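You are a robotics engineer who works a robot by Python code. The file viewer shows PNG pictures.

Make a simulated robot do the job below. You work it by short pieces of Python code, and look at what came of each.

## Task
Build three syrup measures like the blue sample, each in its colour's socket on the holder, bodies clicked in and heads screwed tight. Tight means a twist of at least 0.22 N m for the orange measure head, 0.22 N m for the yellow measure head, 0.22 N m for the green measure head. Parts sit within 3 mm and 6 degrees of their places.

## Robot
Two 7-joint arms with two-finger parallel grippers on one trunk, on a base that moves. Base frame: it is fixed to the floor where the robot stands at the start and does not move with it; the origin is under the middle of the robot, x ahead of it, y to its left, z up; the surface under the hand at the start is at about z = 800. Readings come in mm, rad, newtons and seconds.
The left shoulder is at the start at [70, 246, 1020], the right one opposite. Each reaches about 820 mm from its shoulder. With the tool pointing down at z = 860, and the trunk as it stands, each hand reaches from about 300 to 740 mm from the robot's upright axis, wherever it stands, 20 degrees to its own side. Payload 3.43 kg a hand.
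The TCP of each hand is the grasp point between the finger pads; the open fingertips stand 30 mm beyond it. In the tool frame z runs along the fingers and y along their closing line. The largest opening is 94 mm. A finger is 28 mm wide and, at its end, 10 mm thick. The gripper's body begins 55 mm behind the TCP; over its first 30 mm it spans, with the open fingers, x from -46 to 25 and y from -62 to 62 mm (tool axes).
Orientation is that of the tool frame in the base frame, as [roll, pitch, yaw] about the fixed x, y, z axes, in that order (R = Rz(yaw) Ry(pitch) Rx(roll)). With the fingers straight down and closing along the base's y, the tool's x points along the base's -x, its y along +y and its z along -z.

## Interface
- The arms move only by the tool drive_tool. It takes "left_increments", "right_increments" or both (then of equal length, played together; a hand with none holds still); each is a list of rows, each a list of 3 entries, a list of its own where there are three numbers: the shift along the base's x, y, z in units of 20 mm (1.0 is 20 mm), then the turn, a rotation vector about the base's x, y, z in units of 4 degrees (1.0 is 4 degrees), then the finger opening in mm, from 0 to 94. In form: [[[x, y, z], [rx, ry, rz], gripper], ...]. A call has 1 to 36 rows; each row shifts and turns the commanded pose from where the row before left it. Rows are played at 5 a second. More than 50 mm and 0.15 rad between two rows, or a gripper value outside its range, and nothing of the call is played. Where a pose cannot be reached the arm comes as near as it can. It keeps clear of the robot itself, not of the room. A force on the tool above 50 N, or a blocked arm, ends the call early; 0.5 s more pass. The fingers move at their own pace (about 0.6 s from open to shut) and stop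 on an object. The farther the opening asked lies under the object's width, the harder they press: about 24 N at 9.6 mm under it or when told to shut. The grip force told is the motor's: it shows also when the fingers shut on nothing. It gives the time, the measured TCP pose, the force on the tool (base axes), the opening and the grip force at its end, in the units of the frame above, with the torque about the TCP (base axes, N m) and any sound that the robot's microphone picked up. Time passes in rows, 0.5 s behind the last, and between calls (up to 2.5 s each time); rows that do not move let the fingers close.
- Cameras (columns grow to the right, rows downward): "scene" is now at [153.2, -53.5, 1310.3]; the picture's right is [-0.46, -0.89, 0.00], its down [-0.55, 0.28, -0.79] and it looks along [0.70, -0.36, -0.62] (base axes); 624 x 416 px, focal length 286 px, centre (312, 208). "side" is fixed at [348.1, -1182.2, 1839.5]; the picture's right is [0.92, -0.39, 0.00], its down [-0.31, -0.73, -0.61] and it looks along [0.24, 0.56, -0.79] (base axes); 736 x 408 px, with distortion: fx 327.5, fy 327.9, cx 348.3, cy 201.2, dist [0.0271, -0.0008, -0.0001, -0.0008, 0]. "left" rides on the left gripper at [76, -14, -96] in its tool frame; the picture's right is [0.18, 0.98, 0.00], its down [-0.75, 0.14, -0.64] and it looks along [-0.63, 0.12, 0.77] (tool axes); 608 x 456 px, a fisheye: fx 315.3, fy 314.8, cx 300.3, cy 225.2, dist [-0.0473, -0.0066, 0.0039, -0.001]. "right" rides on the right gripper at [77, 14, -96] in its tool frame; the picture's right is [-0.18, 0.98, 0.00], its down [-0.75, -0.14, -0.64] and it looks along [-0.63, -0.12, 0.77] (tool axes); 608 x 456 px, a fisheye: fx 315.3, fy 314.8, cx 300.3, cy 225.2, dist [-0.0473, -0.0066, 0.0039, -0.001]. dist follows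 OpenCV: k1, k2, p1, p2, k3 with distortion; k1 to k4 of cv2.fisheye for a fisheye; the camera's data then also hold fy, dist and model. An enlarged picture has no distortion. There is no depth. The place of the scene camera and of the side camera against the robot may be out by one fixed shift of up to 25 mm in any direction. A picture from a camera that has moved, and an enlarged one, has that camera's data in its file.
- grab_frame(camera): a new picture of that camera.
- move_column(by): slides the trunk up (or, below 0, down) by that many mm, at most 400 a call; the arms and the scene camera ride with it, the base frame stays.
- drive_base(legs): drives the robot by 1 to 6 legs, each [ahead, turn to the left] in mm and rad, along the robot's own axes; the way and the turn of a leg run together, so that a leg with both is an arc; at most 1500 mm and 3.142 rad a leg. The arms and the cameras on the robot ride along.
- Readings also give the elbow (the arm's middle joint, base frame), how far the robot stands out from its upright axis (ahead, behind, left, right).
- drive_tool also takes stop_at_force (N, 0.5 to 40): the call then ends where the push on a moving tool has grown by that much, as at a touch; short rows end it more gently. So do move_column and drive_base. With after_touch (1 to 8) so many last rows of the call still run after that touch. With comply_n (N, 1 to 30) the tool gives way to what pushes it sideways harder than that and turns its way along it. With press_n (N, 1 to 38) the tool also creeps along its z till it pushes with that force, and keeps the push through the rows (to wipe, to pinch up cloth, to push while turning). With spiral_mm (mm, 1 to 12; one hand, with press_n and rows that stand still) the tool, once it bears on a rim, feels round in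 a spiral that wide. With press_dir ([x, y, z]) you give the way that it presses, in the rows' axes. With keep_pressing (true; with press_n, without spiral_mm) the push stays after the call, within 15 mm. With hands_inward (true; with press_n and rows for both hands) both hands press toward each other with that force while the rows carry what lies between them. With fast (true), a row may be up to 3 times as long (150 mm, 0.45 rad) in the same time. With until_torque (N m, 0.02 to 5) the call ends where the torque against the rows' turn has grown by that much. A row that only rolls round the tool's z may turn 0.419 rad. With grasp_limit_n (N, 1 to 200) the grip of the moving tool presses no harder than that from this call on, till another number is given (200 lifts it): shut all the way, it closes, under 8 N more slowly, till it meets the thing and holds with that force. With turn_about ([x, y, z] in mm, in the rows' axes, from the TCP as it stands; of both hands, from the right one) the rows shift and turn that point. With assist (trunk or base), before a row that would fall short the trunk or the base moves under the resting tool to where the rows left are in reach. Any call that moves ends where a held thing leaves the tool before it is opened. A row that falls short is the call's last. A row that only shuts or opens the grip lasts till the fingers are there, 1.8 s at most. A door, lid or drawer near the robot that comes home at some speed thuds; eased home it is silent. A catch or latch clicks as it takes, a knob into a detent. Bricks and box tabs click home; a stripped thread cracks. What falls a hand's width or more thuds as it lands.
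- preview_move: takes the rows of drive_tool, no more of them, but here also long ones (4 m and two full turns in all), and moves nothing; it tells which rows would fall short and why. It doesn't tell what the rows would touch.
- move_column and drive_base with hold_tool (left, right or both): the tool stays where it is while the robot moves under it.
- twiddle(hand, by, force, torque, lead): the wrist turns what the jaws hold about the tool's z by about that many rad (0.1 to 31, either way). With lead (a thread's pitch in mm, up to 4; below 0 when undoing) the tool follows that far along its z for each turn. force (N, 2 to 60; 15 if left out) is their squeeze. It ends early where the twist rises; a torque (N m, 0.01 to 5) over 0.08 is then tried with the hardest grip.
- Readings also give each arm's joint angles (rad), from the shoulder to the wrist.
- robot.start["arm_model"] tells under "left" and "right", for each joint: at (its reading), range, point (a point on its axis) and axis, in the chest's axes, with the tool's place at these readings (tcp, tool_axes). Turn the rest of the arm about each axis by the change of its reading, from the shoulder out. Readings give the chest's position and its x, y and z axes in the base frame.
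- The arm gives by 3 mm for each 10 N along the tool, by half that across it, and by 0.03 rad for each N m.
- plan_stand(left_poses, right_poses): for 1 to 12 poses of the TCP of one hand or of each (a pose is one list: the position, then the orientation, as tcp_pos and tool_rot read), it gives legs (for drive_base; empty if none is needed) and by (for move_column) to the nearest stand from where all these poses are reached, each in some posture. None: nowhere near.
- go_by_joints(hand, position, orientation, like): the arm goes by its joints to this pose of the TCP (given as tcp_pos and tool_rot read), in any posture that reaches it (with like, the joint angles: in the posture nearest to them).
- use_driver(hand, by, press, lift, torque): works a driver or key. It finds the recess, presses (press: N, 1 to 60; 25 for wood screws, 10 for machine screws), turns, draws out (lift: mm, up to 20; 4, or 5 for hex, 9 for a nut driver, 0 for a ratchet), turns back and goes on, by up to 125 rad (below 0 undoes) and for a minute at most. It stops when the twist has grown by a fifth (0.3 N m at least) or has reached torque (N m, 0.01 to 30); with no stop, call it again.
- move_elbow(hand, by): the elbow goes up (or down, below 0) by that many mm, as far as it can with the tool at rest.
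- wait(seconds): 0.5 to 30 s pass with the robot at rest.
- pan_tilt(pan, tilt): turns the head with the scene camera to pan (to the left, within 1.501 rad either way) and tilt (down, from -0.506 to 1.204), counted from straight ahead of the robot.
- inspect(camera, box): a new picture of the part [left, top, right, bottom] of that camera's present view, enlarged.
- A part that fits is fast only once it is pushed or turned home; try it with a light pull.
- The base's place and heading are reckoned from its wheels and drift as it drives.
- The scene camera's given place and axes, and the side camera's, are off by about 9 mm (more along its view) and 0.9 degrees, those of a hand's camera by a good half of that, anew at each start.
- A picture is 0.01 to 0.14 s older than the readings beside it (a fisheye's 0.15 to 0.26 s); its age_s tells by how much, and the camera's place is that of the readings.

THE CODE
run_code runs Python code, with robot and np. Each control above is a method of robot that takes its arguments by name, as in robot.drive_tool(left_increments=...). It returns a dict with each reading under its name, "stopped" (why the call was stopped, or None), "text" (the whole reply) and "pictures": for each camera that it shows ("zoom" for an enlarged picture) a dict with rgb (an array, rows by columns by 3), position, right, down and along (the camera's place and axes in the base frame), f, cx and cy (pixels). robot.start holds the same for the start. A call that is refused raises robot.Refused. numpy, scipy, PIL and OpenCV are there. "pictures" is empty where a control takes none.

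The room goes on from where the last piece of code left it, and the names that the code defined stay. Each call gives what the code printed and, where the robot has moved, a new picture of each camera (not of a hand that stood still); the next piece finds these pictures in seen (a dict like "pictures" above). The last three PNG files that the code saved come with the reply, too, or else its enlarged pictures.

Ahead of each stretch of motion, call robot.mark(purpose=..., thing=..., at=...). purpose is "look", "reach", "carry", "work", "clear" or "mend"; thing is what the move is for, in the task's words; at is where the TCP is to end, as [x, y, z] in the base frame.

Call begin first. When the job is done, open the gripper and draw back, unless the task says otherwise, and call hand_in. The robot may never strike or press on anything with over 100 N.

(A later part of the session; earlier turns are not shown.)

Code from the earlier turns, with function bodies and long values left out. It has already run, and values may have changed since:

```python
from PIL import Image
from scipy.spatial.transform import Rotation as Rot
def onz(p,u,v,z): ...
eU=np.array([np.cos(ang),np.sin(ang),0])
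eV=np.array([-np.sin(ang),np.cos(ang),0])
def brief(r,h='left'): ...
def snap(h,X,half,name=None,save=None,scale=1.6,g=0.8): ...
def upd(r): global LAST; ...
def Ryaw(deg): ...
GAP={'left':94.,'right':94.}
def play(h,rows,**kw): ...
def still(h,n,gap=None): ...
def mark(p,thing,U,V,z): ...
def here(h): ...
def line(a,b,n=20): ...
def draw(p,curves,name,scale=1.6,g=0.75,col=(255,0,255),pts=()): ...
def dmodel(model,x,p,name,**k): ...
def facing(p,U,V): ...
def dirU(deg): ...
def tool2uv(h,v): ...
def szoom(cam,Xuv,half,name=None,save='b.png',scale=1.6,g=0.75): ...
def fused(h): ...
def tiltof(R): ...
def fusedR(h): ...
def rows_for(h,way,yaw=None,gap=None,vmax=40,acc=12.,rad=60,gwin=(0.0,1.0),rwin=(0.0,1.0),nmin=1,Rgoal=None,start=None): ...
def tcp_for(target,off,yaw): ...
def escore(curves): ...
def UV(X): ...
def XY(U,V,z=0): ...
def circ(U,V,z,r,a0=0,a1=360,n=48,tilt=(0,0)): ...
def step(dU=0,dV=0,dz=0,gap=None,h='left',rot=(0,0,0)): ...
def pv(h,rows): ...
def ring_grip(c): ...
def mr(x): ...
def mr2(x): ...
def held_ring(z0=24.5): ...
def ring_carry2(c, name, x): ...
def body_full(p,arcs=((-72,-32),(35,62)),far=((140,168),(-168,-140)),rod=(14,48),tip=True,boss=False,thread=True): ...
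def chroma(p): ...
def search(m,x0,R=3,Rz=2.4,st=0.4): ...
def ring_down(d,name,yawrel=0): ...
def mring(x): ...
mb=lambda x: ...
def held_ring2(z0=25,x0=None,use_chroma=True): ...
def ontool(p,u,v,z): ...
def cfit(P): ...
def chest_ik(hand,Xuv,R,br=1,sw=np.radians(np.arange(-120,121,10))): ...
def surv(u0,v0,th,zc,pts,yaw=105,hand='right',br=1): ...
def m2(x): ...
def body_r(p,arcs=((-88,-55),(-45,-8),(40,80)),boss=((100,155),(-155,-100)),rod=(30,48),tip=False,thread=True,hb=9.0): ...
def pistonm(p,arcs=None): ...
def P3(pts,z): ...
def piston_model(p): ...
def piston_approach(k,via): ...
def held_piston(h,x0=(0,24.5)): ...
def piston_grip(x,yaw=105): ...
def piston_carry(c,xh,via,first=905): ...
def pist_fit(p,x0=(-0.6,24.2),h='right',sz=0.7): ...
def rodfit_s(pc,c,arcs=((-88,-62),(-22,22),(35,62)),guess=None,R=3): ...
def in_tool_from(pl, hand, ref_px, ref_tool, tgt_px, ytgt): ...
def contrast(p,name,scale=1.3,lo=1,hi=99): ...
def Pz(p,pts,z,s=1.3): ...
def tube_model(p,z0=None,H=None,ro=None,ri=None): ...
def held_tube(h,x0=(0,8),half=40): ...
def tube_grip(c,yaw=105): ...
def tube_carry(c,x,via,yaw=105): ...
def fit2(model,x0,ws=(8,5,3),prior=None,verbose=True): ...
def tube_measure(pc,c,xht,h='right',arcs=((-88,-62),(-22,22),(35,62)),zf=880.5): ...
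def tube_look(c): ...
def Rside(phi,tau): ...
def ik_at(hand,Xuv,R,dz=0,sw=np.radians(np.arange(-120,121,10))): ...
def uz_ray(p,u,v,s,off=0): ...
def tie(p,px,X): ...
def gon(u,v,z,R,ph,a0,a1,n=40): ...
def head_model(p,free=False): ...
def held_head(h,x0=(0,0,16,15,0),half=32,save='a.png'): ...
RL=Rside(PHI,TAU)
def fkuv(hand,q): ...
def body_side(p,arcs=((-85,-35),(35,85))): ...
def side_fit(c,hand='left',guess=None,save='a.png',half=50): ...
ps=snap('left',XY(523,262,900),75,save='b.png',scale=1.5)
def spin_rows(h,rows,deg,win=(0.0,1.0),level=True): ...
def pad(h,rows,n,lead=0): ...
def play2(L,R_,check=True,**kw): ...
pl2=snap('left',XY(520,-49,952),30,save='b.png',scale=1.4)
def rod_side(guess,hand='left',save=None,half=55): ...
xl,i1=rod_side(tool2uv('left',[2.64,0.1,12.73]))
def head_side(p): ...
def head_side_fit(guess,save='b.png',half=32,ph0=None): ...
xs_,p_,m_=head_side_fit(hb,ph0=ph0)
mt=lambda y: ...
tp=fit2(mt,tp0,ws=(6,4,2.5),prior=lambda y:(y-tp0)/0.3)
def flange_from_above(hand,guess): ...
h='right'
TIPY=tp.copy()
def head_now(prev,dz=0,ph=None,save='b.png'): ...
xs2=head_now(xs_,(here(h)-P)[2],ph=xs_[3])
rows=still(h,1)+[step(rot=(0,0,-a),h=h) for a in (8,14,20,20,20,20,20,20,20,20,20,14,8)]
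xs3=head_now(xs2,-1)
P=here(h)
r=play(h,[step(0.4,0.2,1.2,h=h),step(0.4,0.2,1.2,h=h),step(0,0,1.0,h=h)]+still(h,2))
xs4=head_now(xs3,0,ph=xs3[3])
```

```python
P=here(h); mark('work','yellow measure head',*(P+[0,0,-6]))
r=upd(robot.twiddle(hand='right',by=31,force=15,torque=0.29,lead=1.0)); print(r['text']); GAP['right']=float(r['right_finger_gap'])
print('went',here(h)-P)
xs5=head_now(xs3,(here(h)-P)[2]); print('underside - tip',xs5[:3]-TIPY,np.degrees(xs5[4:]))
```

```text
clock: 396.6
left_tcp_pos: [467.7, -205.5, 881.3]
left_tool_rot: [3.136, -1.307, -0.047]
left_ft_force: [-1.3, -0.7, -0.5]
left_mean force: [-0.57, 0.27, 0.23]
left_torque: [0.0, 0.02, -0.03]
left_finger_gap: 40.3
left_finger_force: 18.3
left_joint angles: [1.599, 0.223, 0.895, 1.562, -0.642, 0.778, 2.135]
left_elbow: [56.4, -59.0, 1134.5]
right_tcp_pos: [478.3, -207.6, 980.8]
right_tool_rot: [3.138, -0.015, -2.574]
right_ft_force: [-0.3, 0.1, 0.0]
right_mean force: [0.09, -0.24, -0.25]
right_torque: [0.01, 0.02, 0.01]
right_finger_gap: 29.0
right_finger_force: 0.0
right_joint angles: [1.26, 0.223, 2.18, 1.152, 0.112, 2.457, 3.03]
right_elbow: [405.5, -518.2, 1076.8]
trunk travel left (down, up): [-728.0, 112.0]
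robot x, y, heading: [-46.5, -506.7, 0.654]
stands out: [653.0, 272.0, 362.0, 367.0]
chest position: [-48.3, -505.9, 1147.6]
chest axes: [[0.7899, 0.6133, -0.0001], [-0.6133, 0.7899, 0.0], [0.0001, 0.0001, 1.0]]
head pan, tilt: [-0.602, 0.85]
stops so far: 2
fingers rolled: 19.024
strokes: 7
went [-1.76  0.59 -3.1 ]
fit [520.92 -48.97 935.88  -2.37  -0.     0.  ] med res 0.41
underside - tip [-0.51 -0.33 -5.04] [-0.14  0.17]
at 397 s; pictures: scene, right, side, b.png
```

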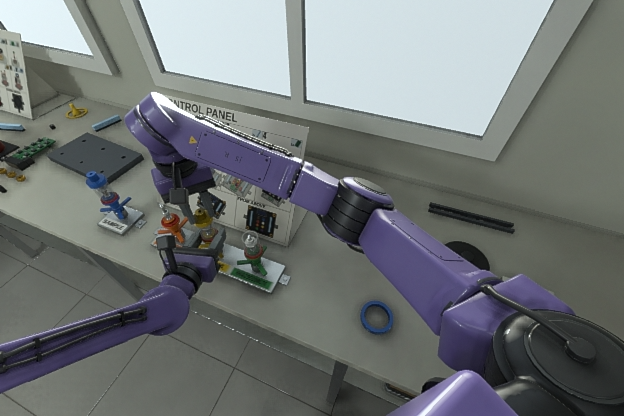

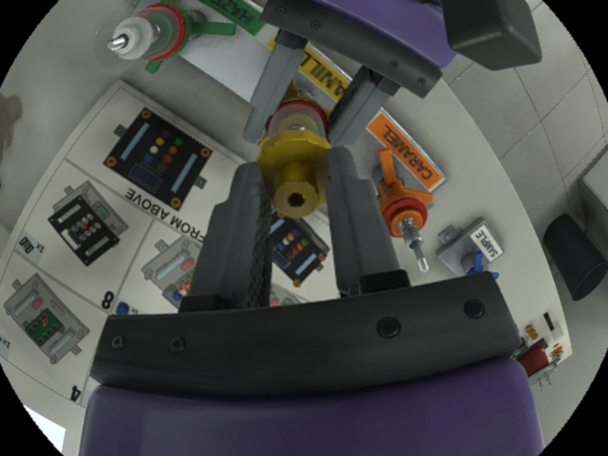

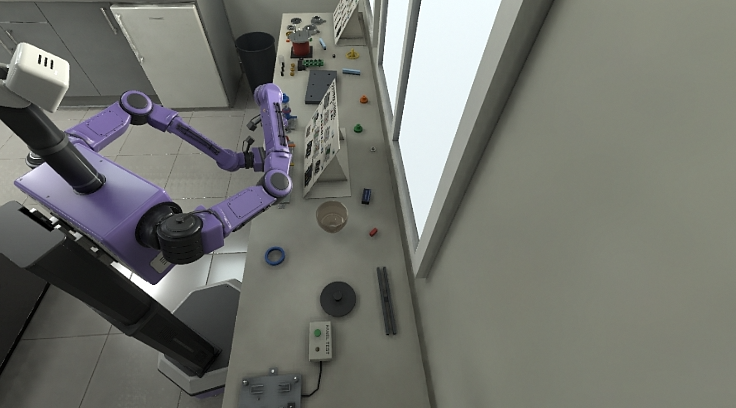

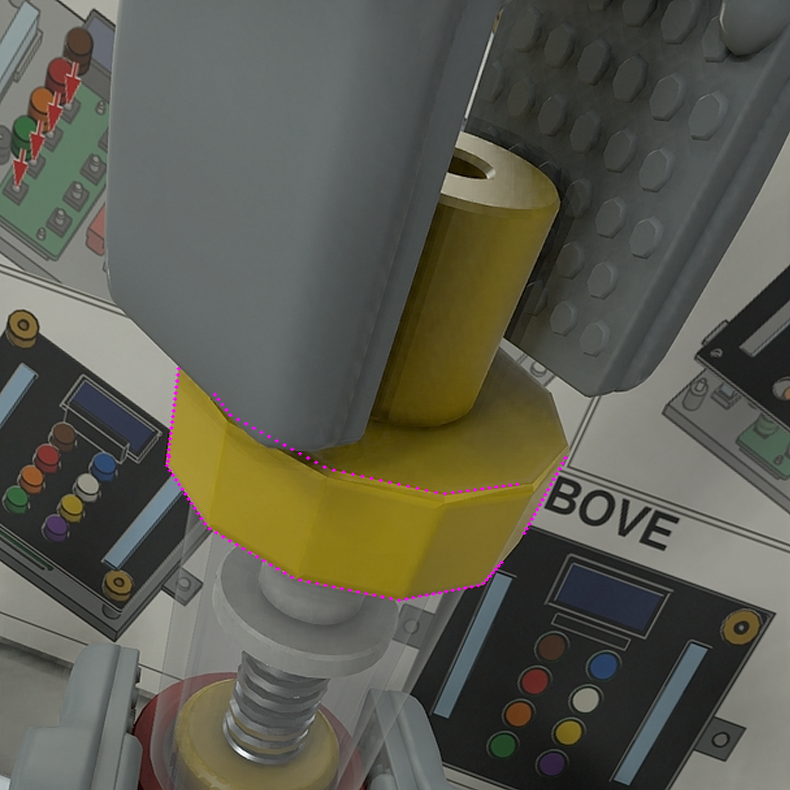

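```python
P=here(h); mark('work','yellow measure head',*(P+[0,0,-2.5]))
r=upd(robot.twiddle(hand='right',by=20,force=15,torque=0.29,lead=1.0)); GAP['right']=float(r['right_finger_gap'])
def extra(r): return [l for l in r['text'].split('\n') if not any(l.startswith(k) for k in ('left_','right_','trunk travel','robot x','stands out','chest','head pan'))]
print(extra(r)); brief(r,'right'); brief(r,'left')
print('went',here(h)-P)
xs6=head_now(xs5,(here(h)-P)[2]); print('underside - tip',xs6[:3]-TIPY,np.degrees(xs6[4:]))
```

```text
['clock: 464.5', 'stops so far: 2', 'fingers rolled: 15.01', 'strokes: 7', 'stopped: the twist at the wrist rose to the torque asked for']
stopped: the twist at the wrist rose to the torque asked for | t 464.5 | UV [521.57 -49.63 982.3 ] rot [3.124, -0.008, -1.963] F [-0.1, 0.1, -0.5] T [-0.01, 0.0, -0.01] gap 28.9 grip 0.0 q [1.321, 0.257, 2.075, 1.14, 0.295, 2.353, 2.512] chest 1147.6
stopped: the twist at the wrist rose to the torque asked for | t 464.5 | UV [508.24 -51.29 881.2 ] rot [3.136, -1.307, -0.047] F [0.6, 0.9, -0.2] T [0.0, 0.02, -0.01] gap 40.3 grip 18.2 q [1.597, 0.223, 0.897, 1.562, -0.644, 0.778, 2.135] chest 1147.6
went [2.7  0.76 1.5 ]
fit [521.17 -48.11 936.08   4.97   0.     0.  ] med res 0.39
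underside - tip [-0.26  0.53 -4.84] [0.2 0.1]
at 465 s; pictures: scene, right, side, b.png
```

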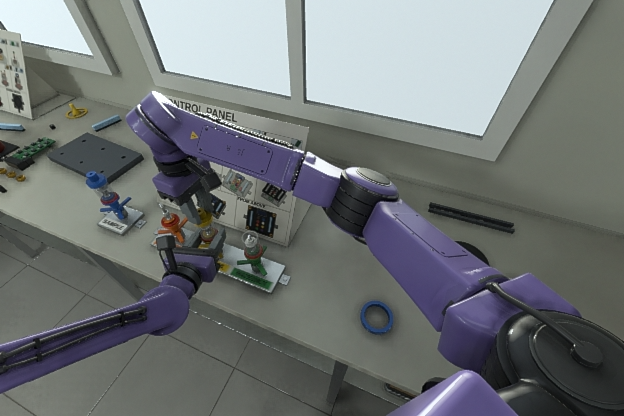

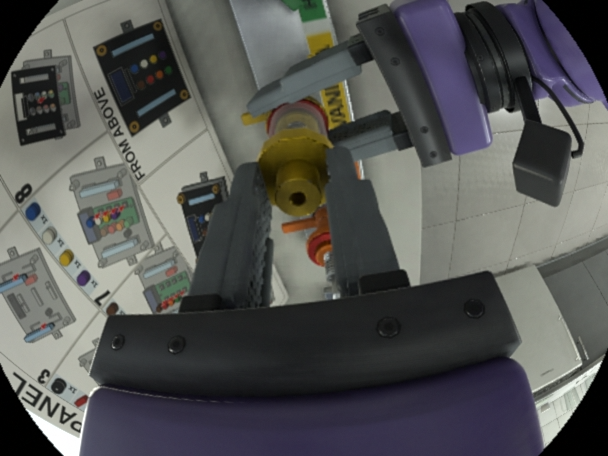

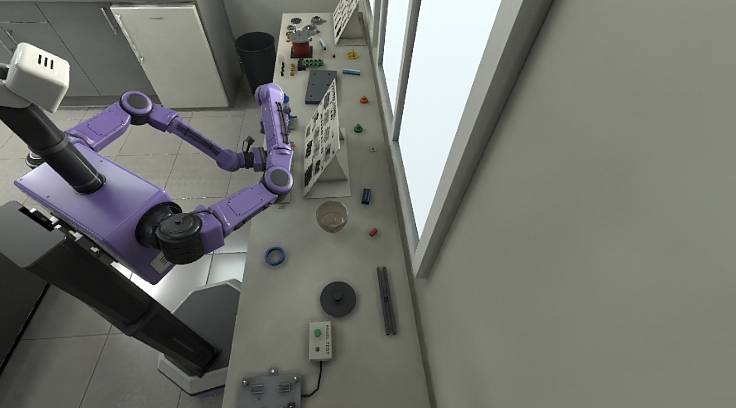

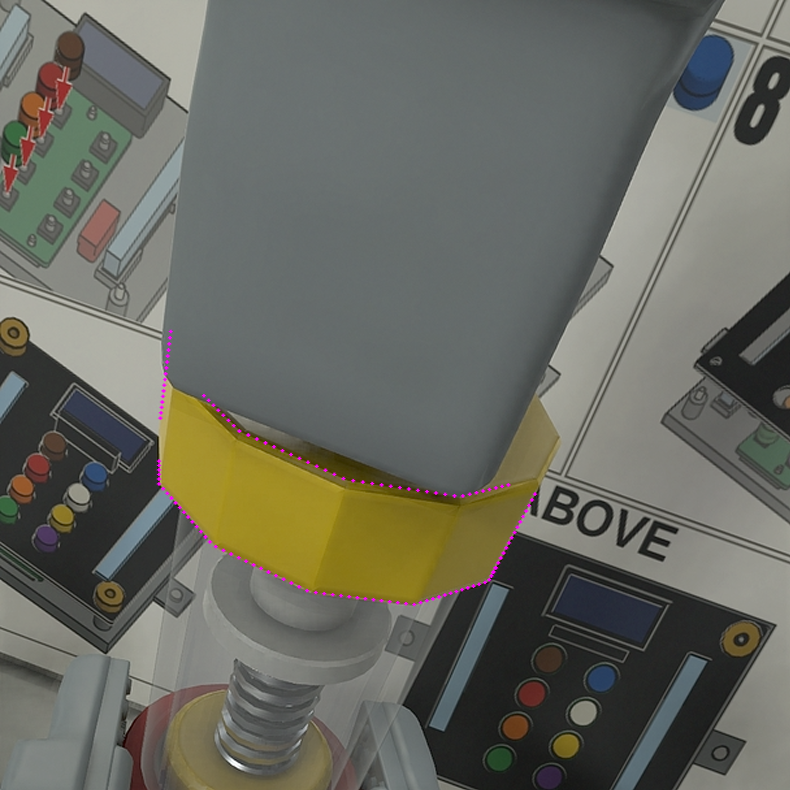

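```python
pa=snap('left',XY(520,-49,915),42,save='a.png',scale=1.6)
pb=szoom('side',(498,-42,925),45,save='b.png',scale=1.5)
pc_=szoom('scene',(519,-52,915),50,save='c.png',scale=1.6)
```

```text
at 465 s; pictures: a.png, b.png, c.png
```

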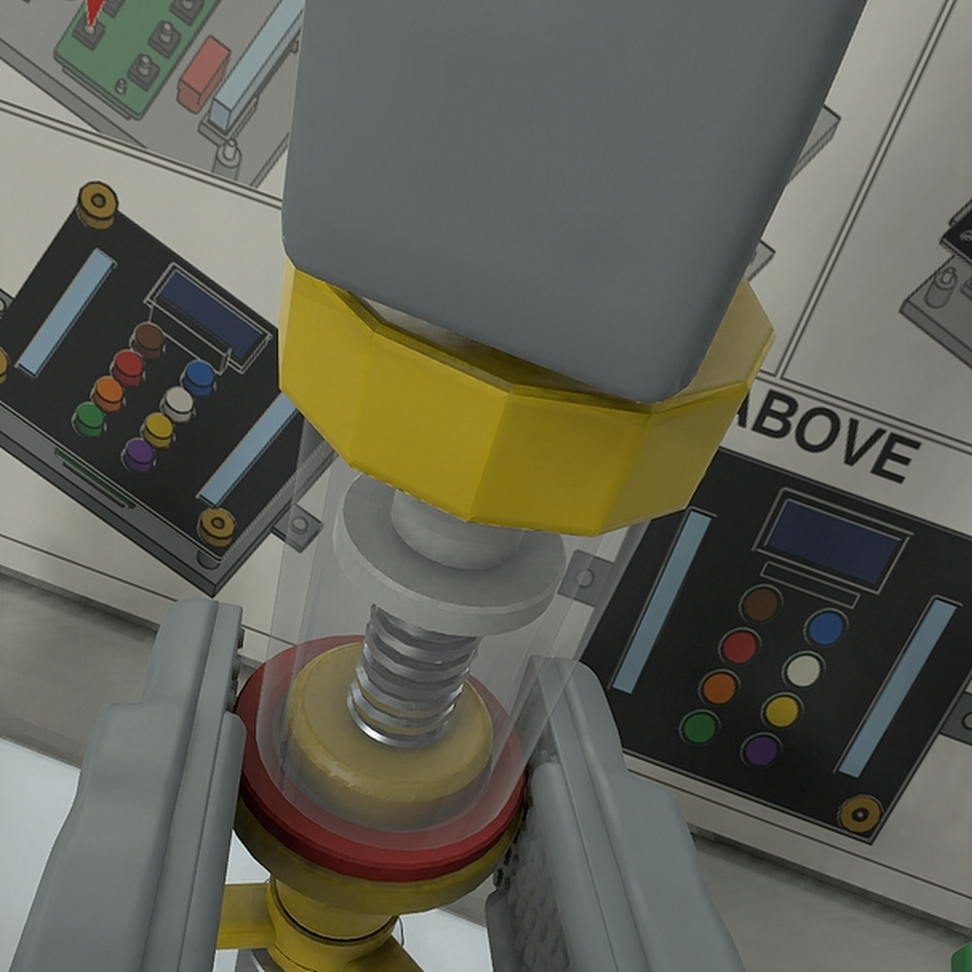

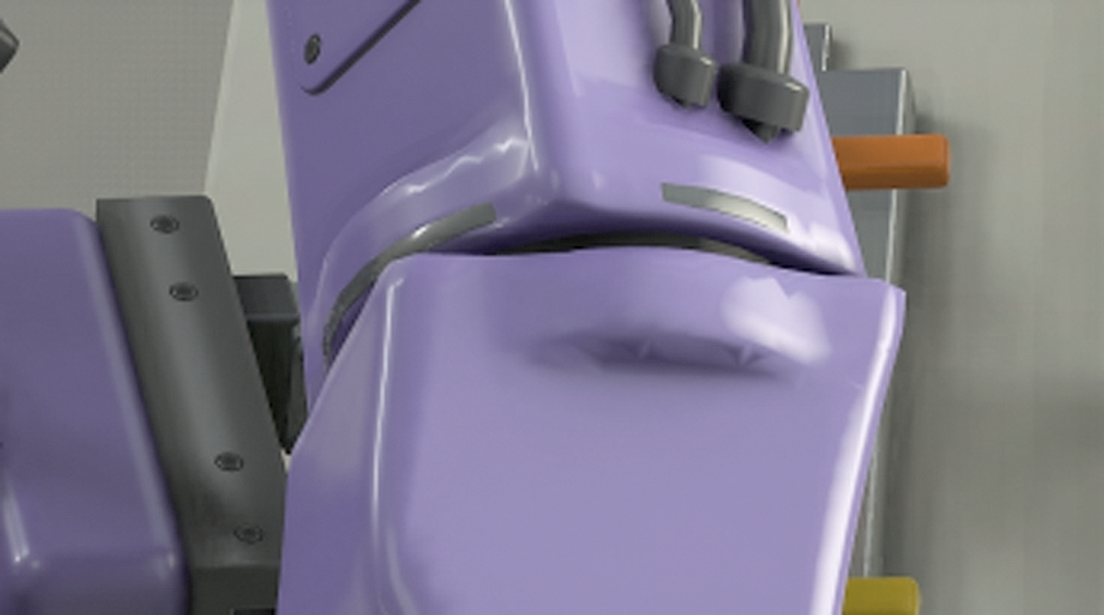

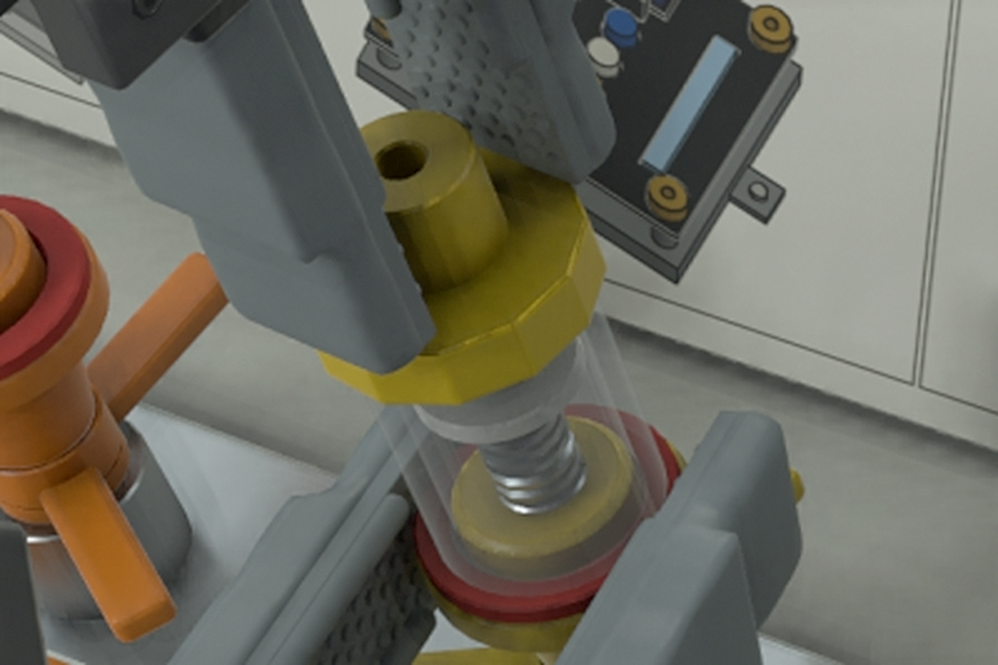

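```python
# tube rim in the earlier picture (pl2, drawn at 1.4)
rim=[(128,600),(135,570),(165,543),(240,526),(330,541),(420,595),(462,660),(440,715),(370,731),(250,712),(165,660)]
for z in (932,933,934,935,936,937):
    print(z,cfit(Pz(pl2,rim,z,1.4)))
print('body then',xl, 'tip',TIPY)
# body now
p=chroma(snap('left',XY(520,-49,905),48))
def bm(x):
    u,v,zf=x[:3]; a=facing(p,u,v)
    return [(p,circ(u,v,zf-5.57,20.87,a+a0,a+a1,16)) for a0,a1 in ((-62,-40),(22,55))]+[(p,circ(u,v,zf+9.5,13.07,a+a0,a+a1,16)) for a0,a1 in ((95,150),(-150,-95))]
xb=fit2(bm,xl[:3],ws=(6,4,2.5),prior=lambda x:(x-xl[:3])/0.7)
mh=head_side(p); xh_=fit2(mh,xs6,ws=(6,4,2.5),prior=lambda x:[x[4]/0.006,x[5]/0.006])
draw(p,[X for q,X in bm(xb)+mh(xh_)],'a.png',scale=1.5); print('underside over flange',xh_[2]-xb[2])
```

```text
932 (array([526.8 , -48.31]), np.float64(18.161471261021862), np.float64(0.24159531568502515))
933 (array([525.04, -48.4 ]), np.float64(17.82269485072037), np.float64(0.2370886987591434))
934 (array([523.28, -48.5 ]), np.float64(17.483918440444295), np.float64(0.23258208183321463))
935 (array([521.52, -48.6 ]), np.float64(17.14514203015608), np.float64(0.22807546490732886))
936 (array([519.76, -48.69]), np.float64(16.80636561986529), np.float64(0.22356884798137866))
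937 (array([518.  , -48.79]), np.float64(16.46758920959551), np.float64(0.21906223105546704))
body then [521.35 -48.38 880.82   0.    -0.  ] tip [521.43 -48.64 940.91]
fit [521.17 -47.98 881.02] med res 0.19
fit [520.79 -48.22 936.37   4.86   0.     0.  ] med res 0.49
underside over flange 55.35575661431244
at 465 s; pictures: a.png
```

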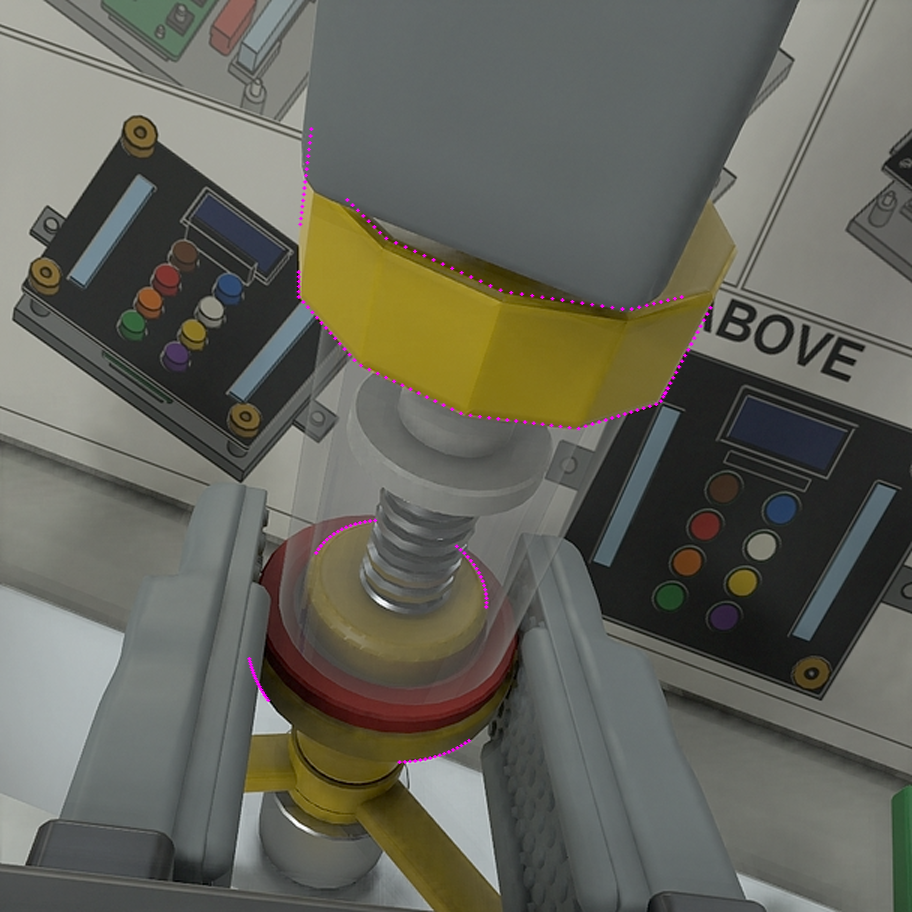

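```python
p=chroma(ps)
X0=UV(onz(ps,480/1.5,712/1.5,885)); print(X0)
def sm(x):
    u,v,zf,H,ph=x; a=facing(p,u,v)
    out=[(p,circ(u,v,zf-5.57,20.87,a+a0,a+a1,16)) for a0,a1 in ((-88,-50),(45,85))]+[(p,circ(u,v,zf,20.0,a-70,a+70,24))]
    out+=[(p,gon(u,v,zf+H+0.3,20.9,ph,a-75,a+75,50)),(p,circ(u,v,zf+H+30,9.7,a+95,a+265,24)),(p,gon(u,v,zf+H+11.8,20.6,ph,a+100,a+140,12)),(p,gon(u,v,zf+H+11.8,20.6,ph,a-140,a-100,12))]
    for s in (90,-90): out.append((p,line(np.array([u,v,zf+H+14])+10*dirU(a+s),np.array([u,v,zf+H+29])+10*dirU(a+s),12)))
    return out
best=(-1,None)
for dz in np.arange(-4,4.1,1):
    X=UV(onz(ps,484/1.5,718/1.5,881+dz))
    for du in np.arange(-2,2.1,0.5):
        for dv in np.arange(-8,8.1,2):
            for H in np.arange(51,58,1.):
                x=np.array([X[0]+du,X[1]+dv,X[2],H,10]); s=escore(sm(x))
                if s>best[0]: best=(s,x)
print(best)
res=[]
for ph_ in (0,7,15,22):
    x=fit2(sm,np.r_[best[1][:4],ph_],ws=(6,4,2.5)); res.append((escore(sm(x)),x))
x=max(res,key=lambda a:a[0])[1]; print(x)
a=dmodel(sm,x,p,None,scale=2.4); Image.fromarray(a[520:1300,260:1100]).save('a.png')
```

```text
[521.08 257.45 885.  ]
(np.float64(623.0), array([528.84, 270.5 , 878.  ,  57.  ,  10.  ]))
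fit [524.69 262.32 882.67  53.67  -0.83] med res 0.34
fit [524.69 262.31 882.67  53.67  -0.83] med res 0.34
fit [524.66 262.27 882.69  53.65  -0.83] med res 0.34
fit [524.69 262.31 882.67  53.67  29.17] med res 0.34
[524.69 262.32 882.67  53.67  -0.83]
at 465 s; pictures: a.png
```

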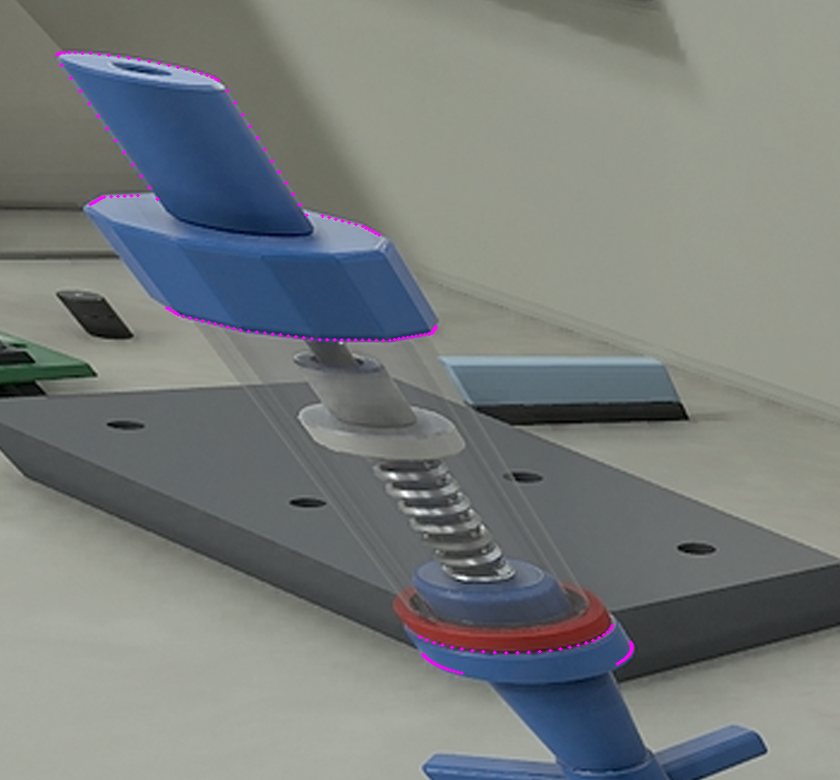

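```python
h='right'
xk=held_head(h,(0,0,15.5,None,0),half=34)
p=snap(h,XY(*tool2uv(h,[0,0,30])),34); 
hbR=tool2uv(h,[xk[0]+30*xk[4],xk[1],xk[2]+30]); print(hbR,[tiltof(R_) for _,R_ in fused(h)])
Rr=fusedR(h); vdir=Rr@np.array([np.cos(np.radians(xk[3])),np.sin(np.radians(xk[3])),0]); print('phase',np.degrees(np.arctan2(vdir@eV,vdir@eU))%30, xh_[3])
```

```text
fit [-0.38  0.34 16.56 19.79 -0.01] med res 0.38
[520.45 -49.17 935.75] [array([-1.04, -0.38, 85.35]), array([-1.22, -0.45, 85.5 ]), array([-0.98, -0.34, 85.42])]
phase 5.637665002746957 4.856235150795403
at 465 s; pictures: a.png
```

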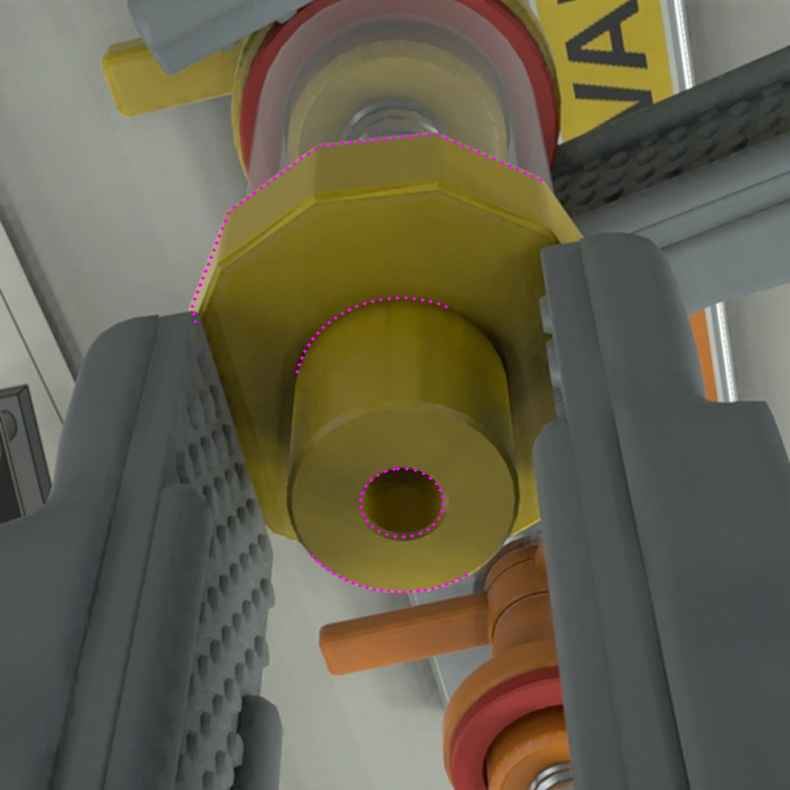

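```python
def wind_rows(h,deg,gap=None,amax=23.):
    n=int(np.ceil(abs(deg)/amax+0.9)); n=max(n,2); w=np.ones(n); w[0]=w[-1]=0.55; w/=w.sum()
    return [step(rot=(0,0,deg*a),h=h,gap=gap) for a in w]
def after(h,rows):
    R_=fusedR(h)
    for a,b,c in rows: R_=Rot.from_rotvec(np.radians(np.array(b)*4)).as_matrix()@R_
    return R_
YT=200.3; y0=tiltof(Rot.from_matrix(fusedR(h)))[2]
g=tcp_for(hbR,[0,0,30],YT); P=here(h); print(g-P)
mark('reach','yellow measure head',*g)
rows=wind_rows(h,YT-y0-4,gap=52); w=np.degrees(Rot.from_matrix(Ryaw(YT)@after(h,rows).T).as_rotvec()); print(w)
d=g-P
rows+=[step(d[0]*a,d[1]*a,d[2]*b,gap=gp,h=h,rot=w*a) for a,b,gp in ((0.7,0.3,52),(0.3,0.45,52),(0,0.25,50))]
r=play(h,rows)
xk2=held_head(h,(0,0,0,15,0),half=36)
```

```text
[ -1.13   0.46 -16.55]
[1.04 0.48 4.  ]
stopped: None | t 467.1 | UV [519.82 -48.41 964.9 ] rot [-3.142, 0.002, 0.046] F [0.1, 0.2, -0.1] T [0.0, -0.03, 0.03] gap 50.0 grip 0.0 q [1.442, 0.319, 1.794, 1.157, 0.679, 2.08, 0.723] chest 1152.0
    ["right joints allow a turn about the tool's z of: [2.967, -3.84]", 'stops so far: 2']
fit [-0.15  0.22 -0.26 14.55 -0.01] med res 0.52
at 467 s; pictures: scene, right, side, a.png
```

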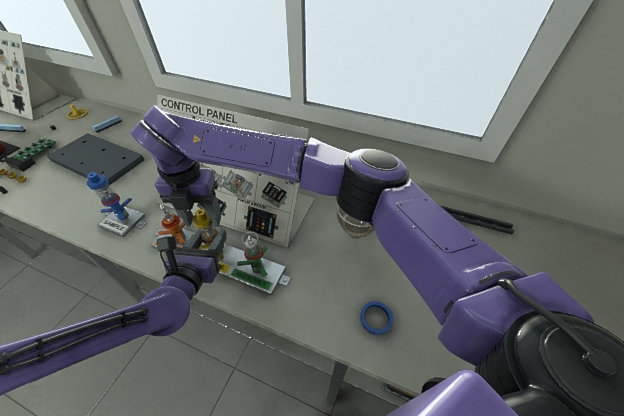

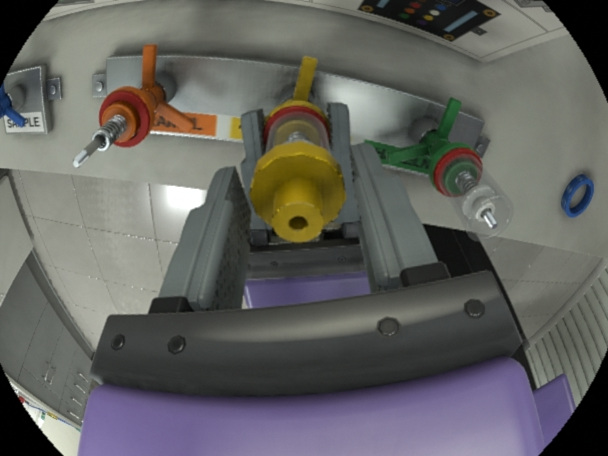

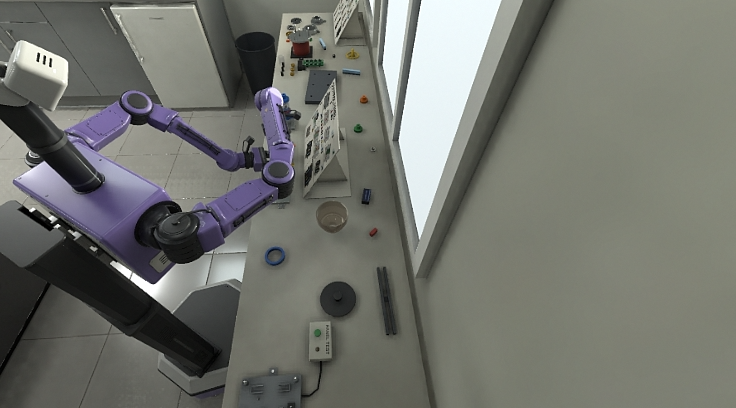

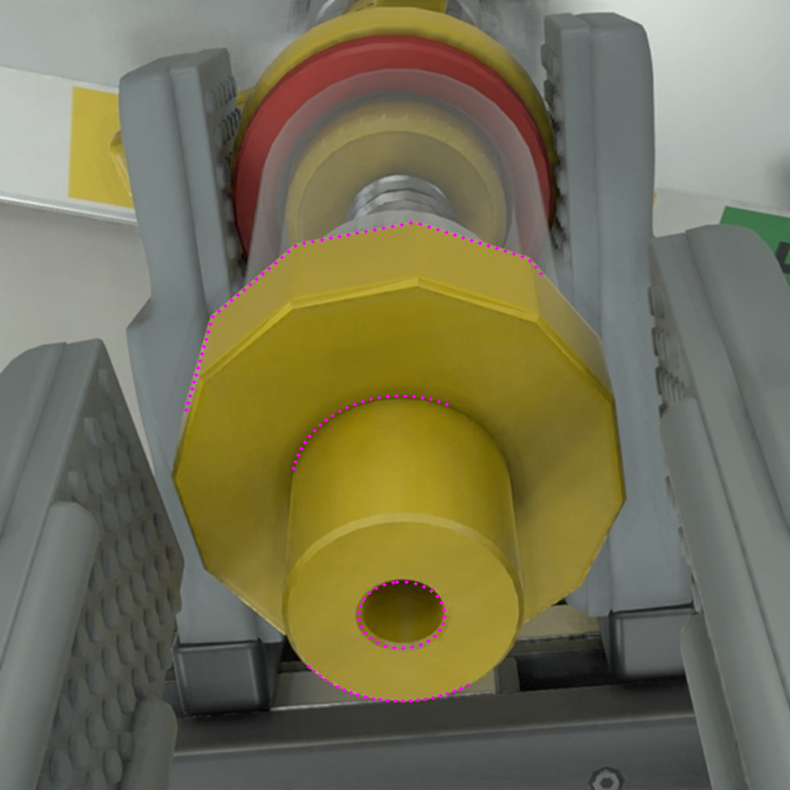

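```python
mark('work','yellow measure head',*here(h))
r=play(h,[step(gap=g_,h=h) for g_ in (44,37,31,31)]); T0=np.array(r['right_torque']); print(r['left_torque'],r['left_ft_force'])
def phase_now(prev):
    p=chroma(snap('left',XY(*(prev[:3]+[0,0,-2])),34)); u,v=prev[:2]; a=facing(p,u,v)
    m=lambda x:[(p,gon(x[0],x[1],x[2]+0.3,20.9,x[3],a-60,a+60,60))]
    best=max(((escore(m([u,v+dv,prev[2]+dz,ph_])),[u,v+dv,prev[2]+dz,ph_]) for ph_ in np.arange(0,30,1.5) for dz in np.arange(-2,1.1,0.25) for dv in (-1,-0.5,0,0.5,1)),key=lambda a:a[0])[1]
    x=fit2(m,best,ws=(6,4,2.5),prior=lambda x:[(x[0]-u)/0.1]); dmodel(m,x,p,'b.png',scale=1.1); return x
k0=phase_now(np.r_[521.2,xh_[1:4]])
r=play(h,[step(rot=(0,0,-1.2),h=h)]*10,until_torque=0.2); print('left T',r['left_torque'],'yaw',tiltof(Rot.from_matrix(fusedR(h))))
k1=phase_now(k0)
```

```text
stopped: None | t 468.9 | UV [519.6  -48.37 964.9 ] rot [3.14, 0.0, 0.046] F [0.7, 0.8, -0.4] T [-0.02, -0.08, 0.01] gap 40.1 grip 23.3 q [1.442, 0.318, 1.792, 1.157, 0.679, 2.082, 0.724] chest 1152.0
    ["right joints allow a turn about the tool's z of: [2.967, -3.84]", 'stops so far: 2']
[-0.02, -0.01, 0.03] [-0.5, 0.6, 1.2]
fit [521.21 -48.21 935.73   5.28] med res 0.24
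stopped: stopped in row 3 (right hand): the torque grew by the amount asked; the commanded pose is now the measured one | t 469.9 | UV [519.37 -48.34 964.9 ] rot [3.139, -0.003, 0.032] F [0.0, -0.3, -0.6] T [0.0, -0.04, -0.11] gap 40.1 grip 23.1 q [1.443, 0.318, 1.791, 1.159, 0.675, 2.082, 0.738] chest 1152.0
    ["right joints allow a turn about the tool's z of: [2.967, -3.84]", 'stops so far: 2', 'stopped in row 3 (right hand): the torque grew by the amount asked; the commanded pose is now the measured one']
left T [0.01, -0.02, 0.07] yaw [   0.24   -0.12 -160.32]
fit [521.23 -47.96 935.64   4.84] med res 0.23
at 470 s; pictures: scene, right, side, b.png
```

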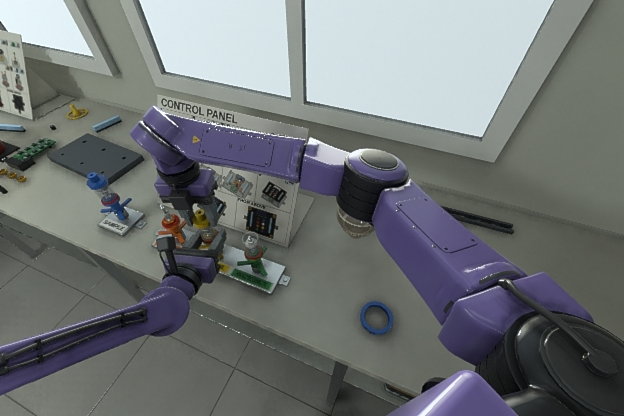

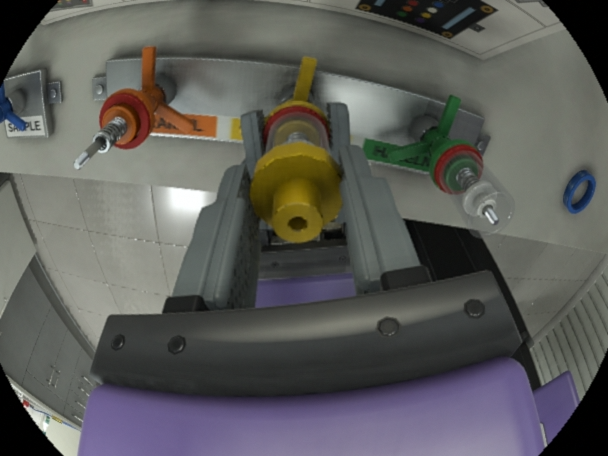

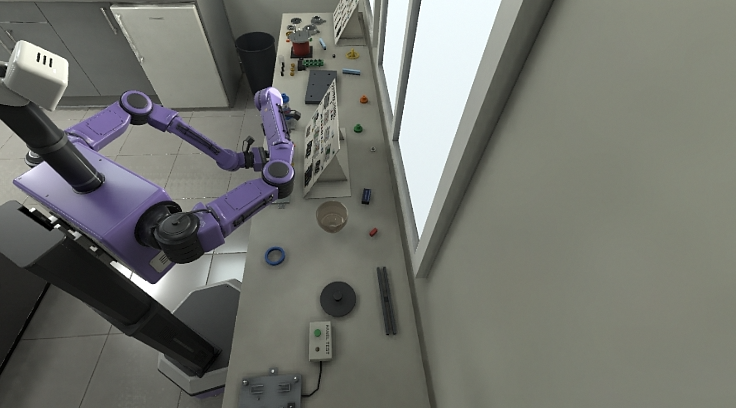

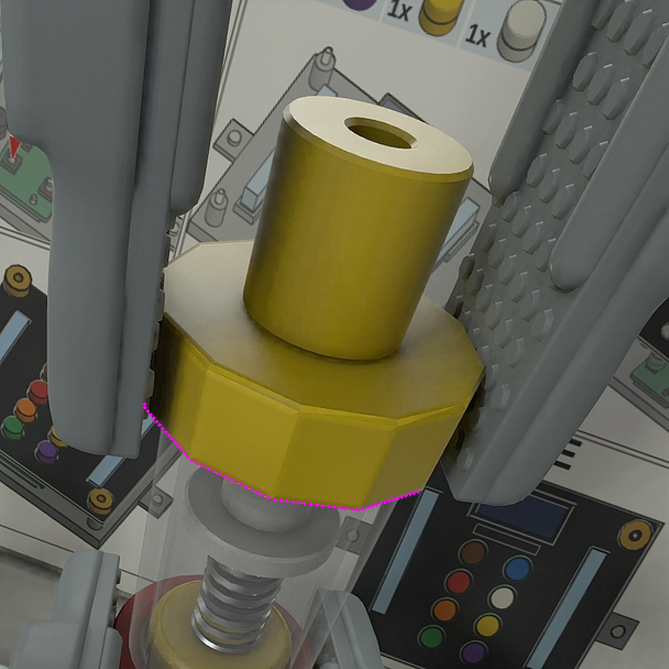

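```python
r=play(h,[step(rot=(0,0,-0.4),h=h)]*3+still(h,2)); print('left T',r['left_torque'],'yaw',tiltof(Rot.from_matrix(fusedR(h))))
k2=phase_now(k1)
```

```text
stopped: None | t 470.9 | UV [519.31 -48.47 965.4 ] rot [3.139, -0.002, 0.025] F [-0.7, -0.4, -0.4] T [-0.02, -0.05, 0.18] gap 40.1 grip 23.2 q [1.443, 0.318, 1.791, 1.159, 0.674, 2.084, 0.745] chest 1152.0
    ["right joints allow a turn about the tool's z of: [2.967, -3.84]", 'stops so far: 2']
left T [-0.02, 0.01, -0.17] yaw [   0.24   -0.16 -160.79]
fit [521.24 -48.12 935.9    4.09] med res 0.23
at 471 s; pictures: scene, side, b.png
```

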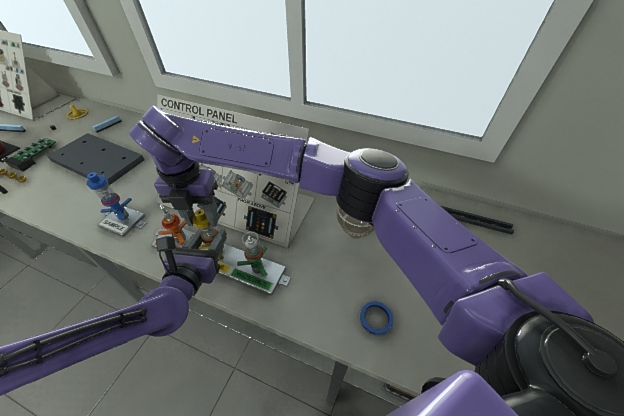

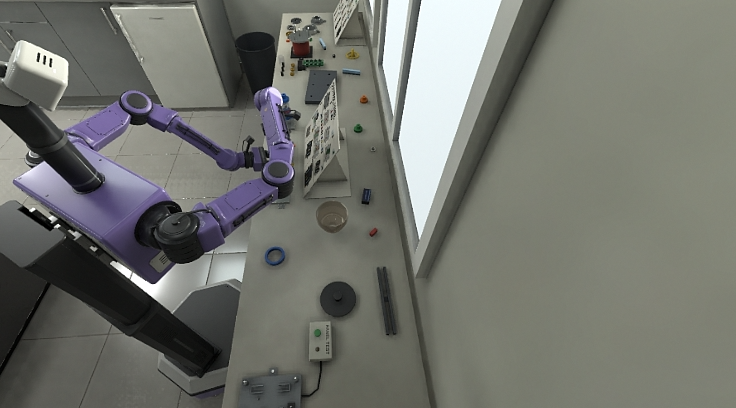

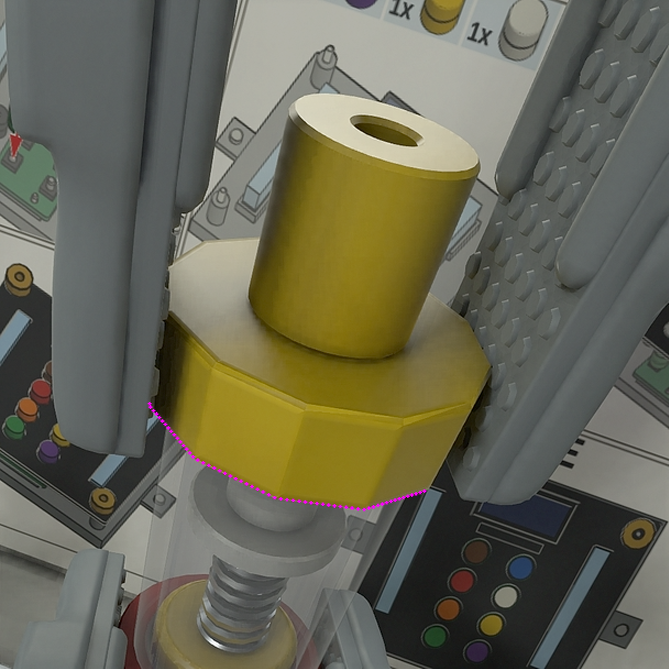

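```python
r=play(h,[step(rot=(0,0,-0.28),h=h)]*2+still(h,2)); print('left T',r['left_torque'],'yaw',tiltof(Rot.from_matrix(fusedR(h))))
k3=phase_now(k2)
```

```text
stopped: None | t 471.8 | UV [519.31 -48.47 965.4 ] rot [3.136, -0.006, 0.02] F [-1.0, -0.3, -1.0] T [0.0, 0.02, 0.36] gap 40.1 grip 22.6 q [1.445, 0.316, 1.791, 1.157, 0.674, 2.086, 0.75] chest 1152.0
    ["right joints allow a turn about the tool's z of: [2.967, -3.84]", 'stops so far: 2']
left T [-0.06, 0.01, -0.34] yaw [   0.34   -0.21 -161.13]
fit [521.25 -48.07 936.03   4.08] med res 0.23
at 472 s; pictures: scene, side, b.png
```

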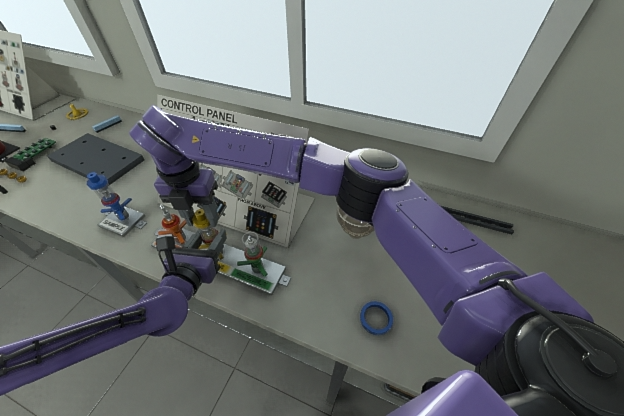

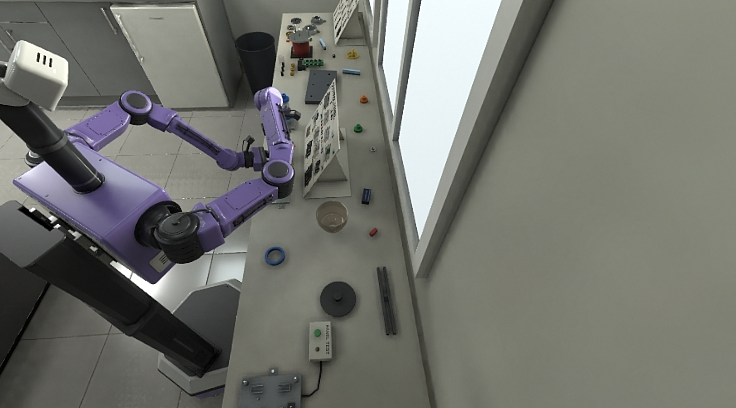

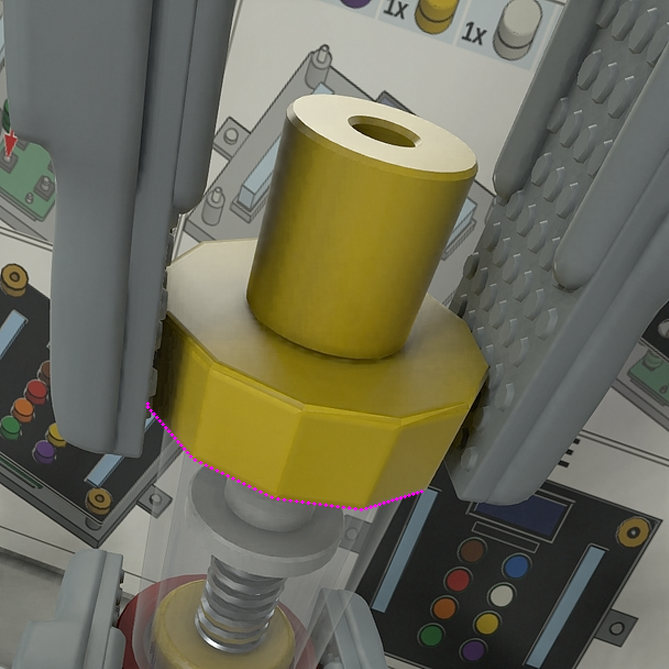

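```python
mark('clear','yellow measure head',*(here('right')+[0,0,104]))
PL=here('left'); back=UV(XY(*PL)-110*RL[:,2])
GAP['left']=60
L_rows=[step(gap=33),step(gap=48),step(gap=60)]+rows_for('left',[back],vmax=22,acc=8)
GAP['left']=33
R_rows=pad('right',[step(gap=45,h='right'),step(gap=56,h='right')],len(L_rows))
r=play2(L_rows,R_rows)
r=upd(robot.move_column(by=102)); brief(r,'right')
pl=snap('left',XY(520,-49,900),70,save='a.png',scale=1.5)
p=szoom('side',(860,150,830),170,'sd7',save='b.png',scale=1.7)
```

```text
stopped: None | t 475.9 | UV [405.5  -80.02 911.6 ] rot [3.132, -1.309, -0.047] F [-0.4, 0.3, -0.3] T [0.04, 0.0, 0.0] gap 60.5 grip 0.0 q [1.731, 0.504, 0.808, 2.023, -0.738, 0.96, 2.004] chest 1152.0
stopped: None | t 475.9 | UV [521.   -49.81 965.1 ] rot [3.137, -0.003, 0.01] F [-0.3, 0.0, 0.0] T [0.01, 0.01, 0.02] gap 56.0 grip 0.1 q [1.443, 0.318, 1.792, 1.159, 0.674, 2.086, 0.759] chest 1152.0
["left joints allow a turn about the tool's z of: [2.618, -3.142]", "right joints allow a turn about the tool's z of: [2.967, -3.84]", 'stops so far: 2']
stopped: None | t 477.8 | UV [ 519.52  -49.45 1065.4 ] rot [3.137, -0.003, 0.01] F [0.3, 0.0, 0.1] T [0.02, 0.01, 0.01] gap 56.0 grip 0.1 q [1.447, 0.318, 1.787, 1.159, 0.679, 2.084, 0.761] chest 1252.1
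at 478 s; pictures: scene, right, left, side, a.png, b.png
```

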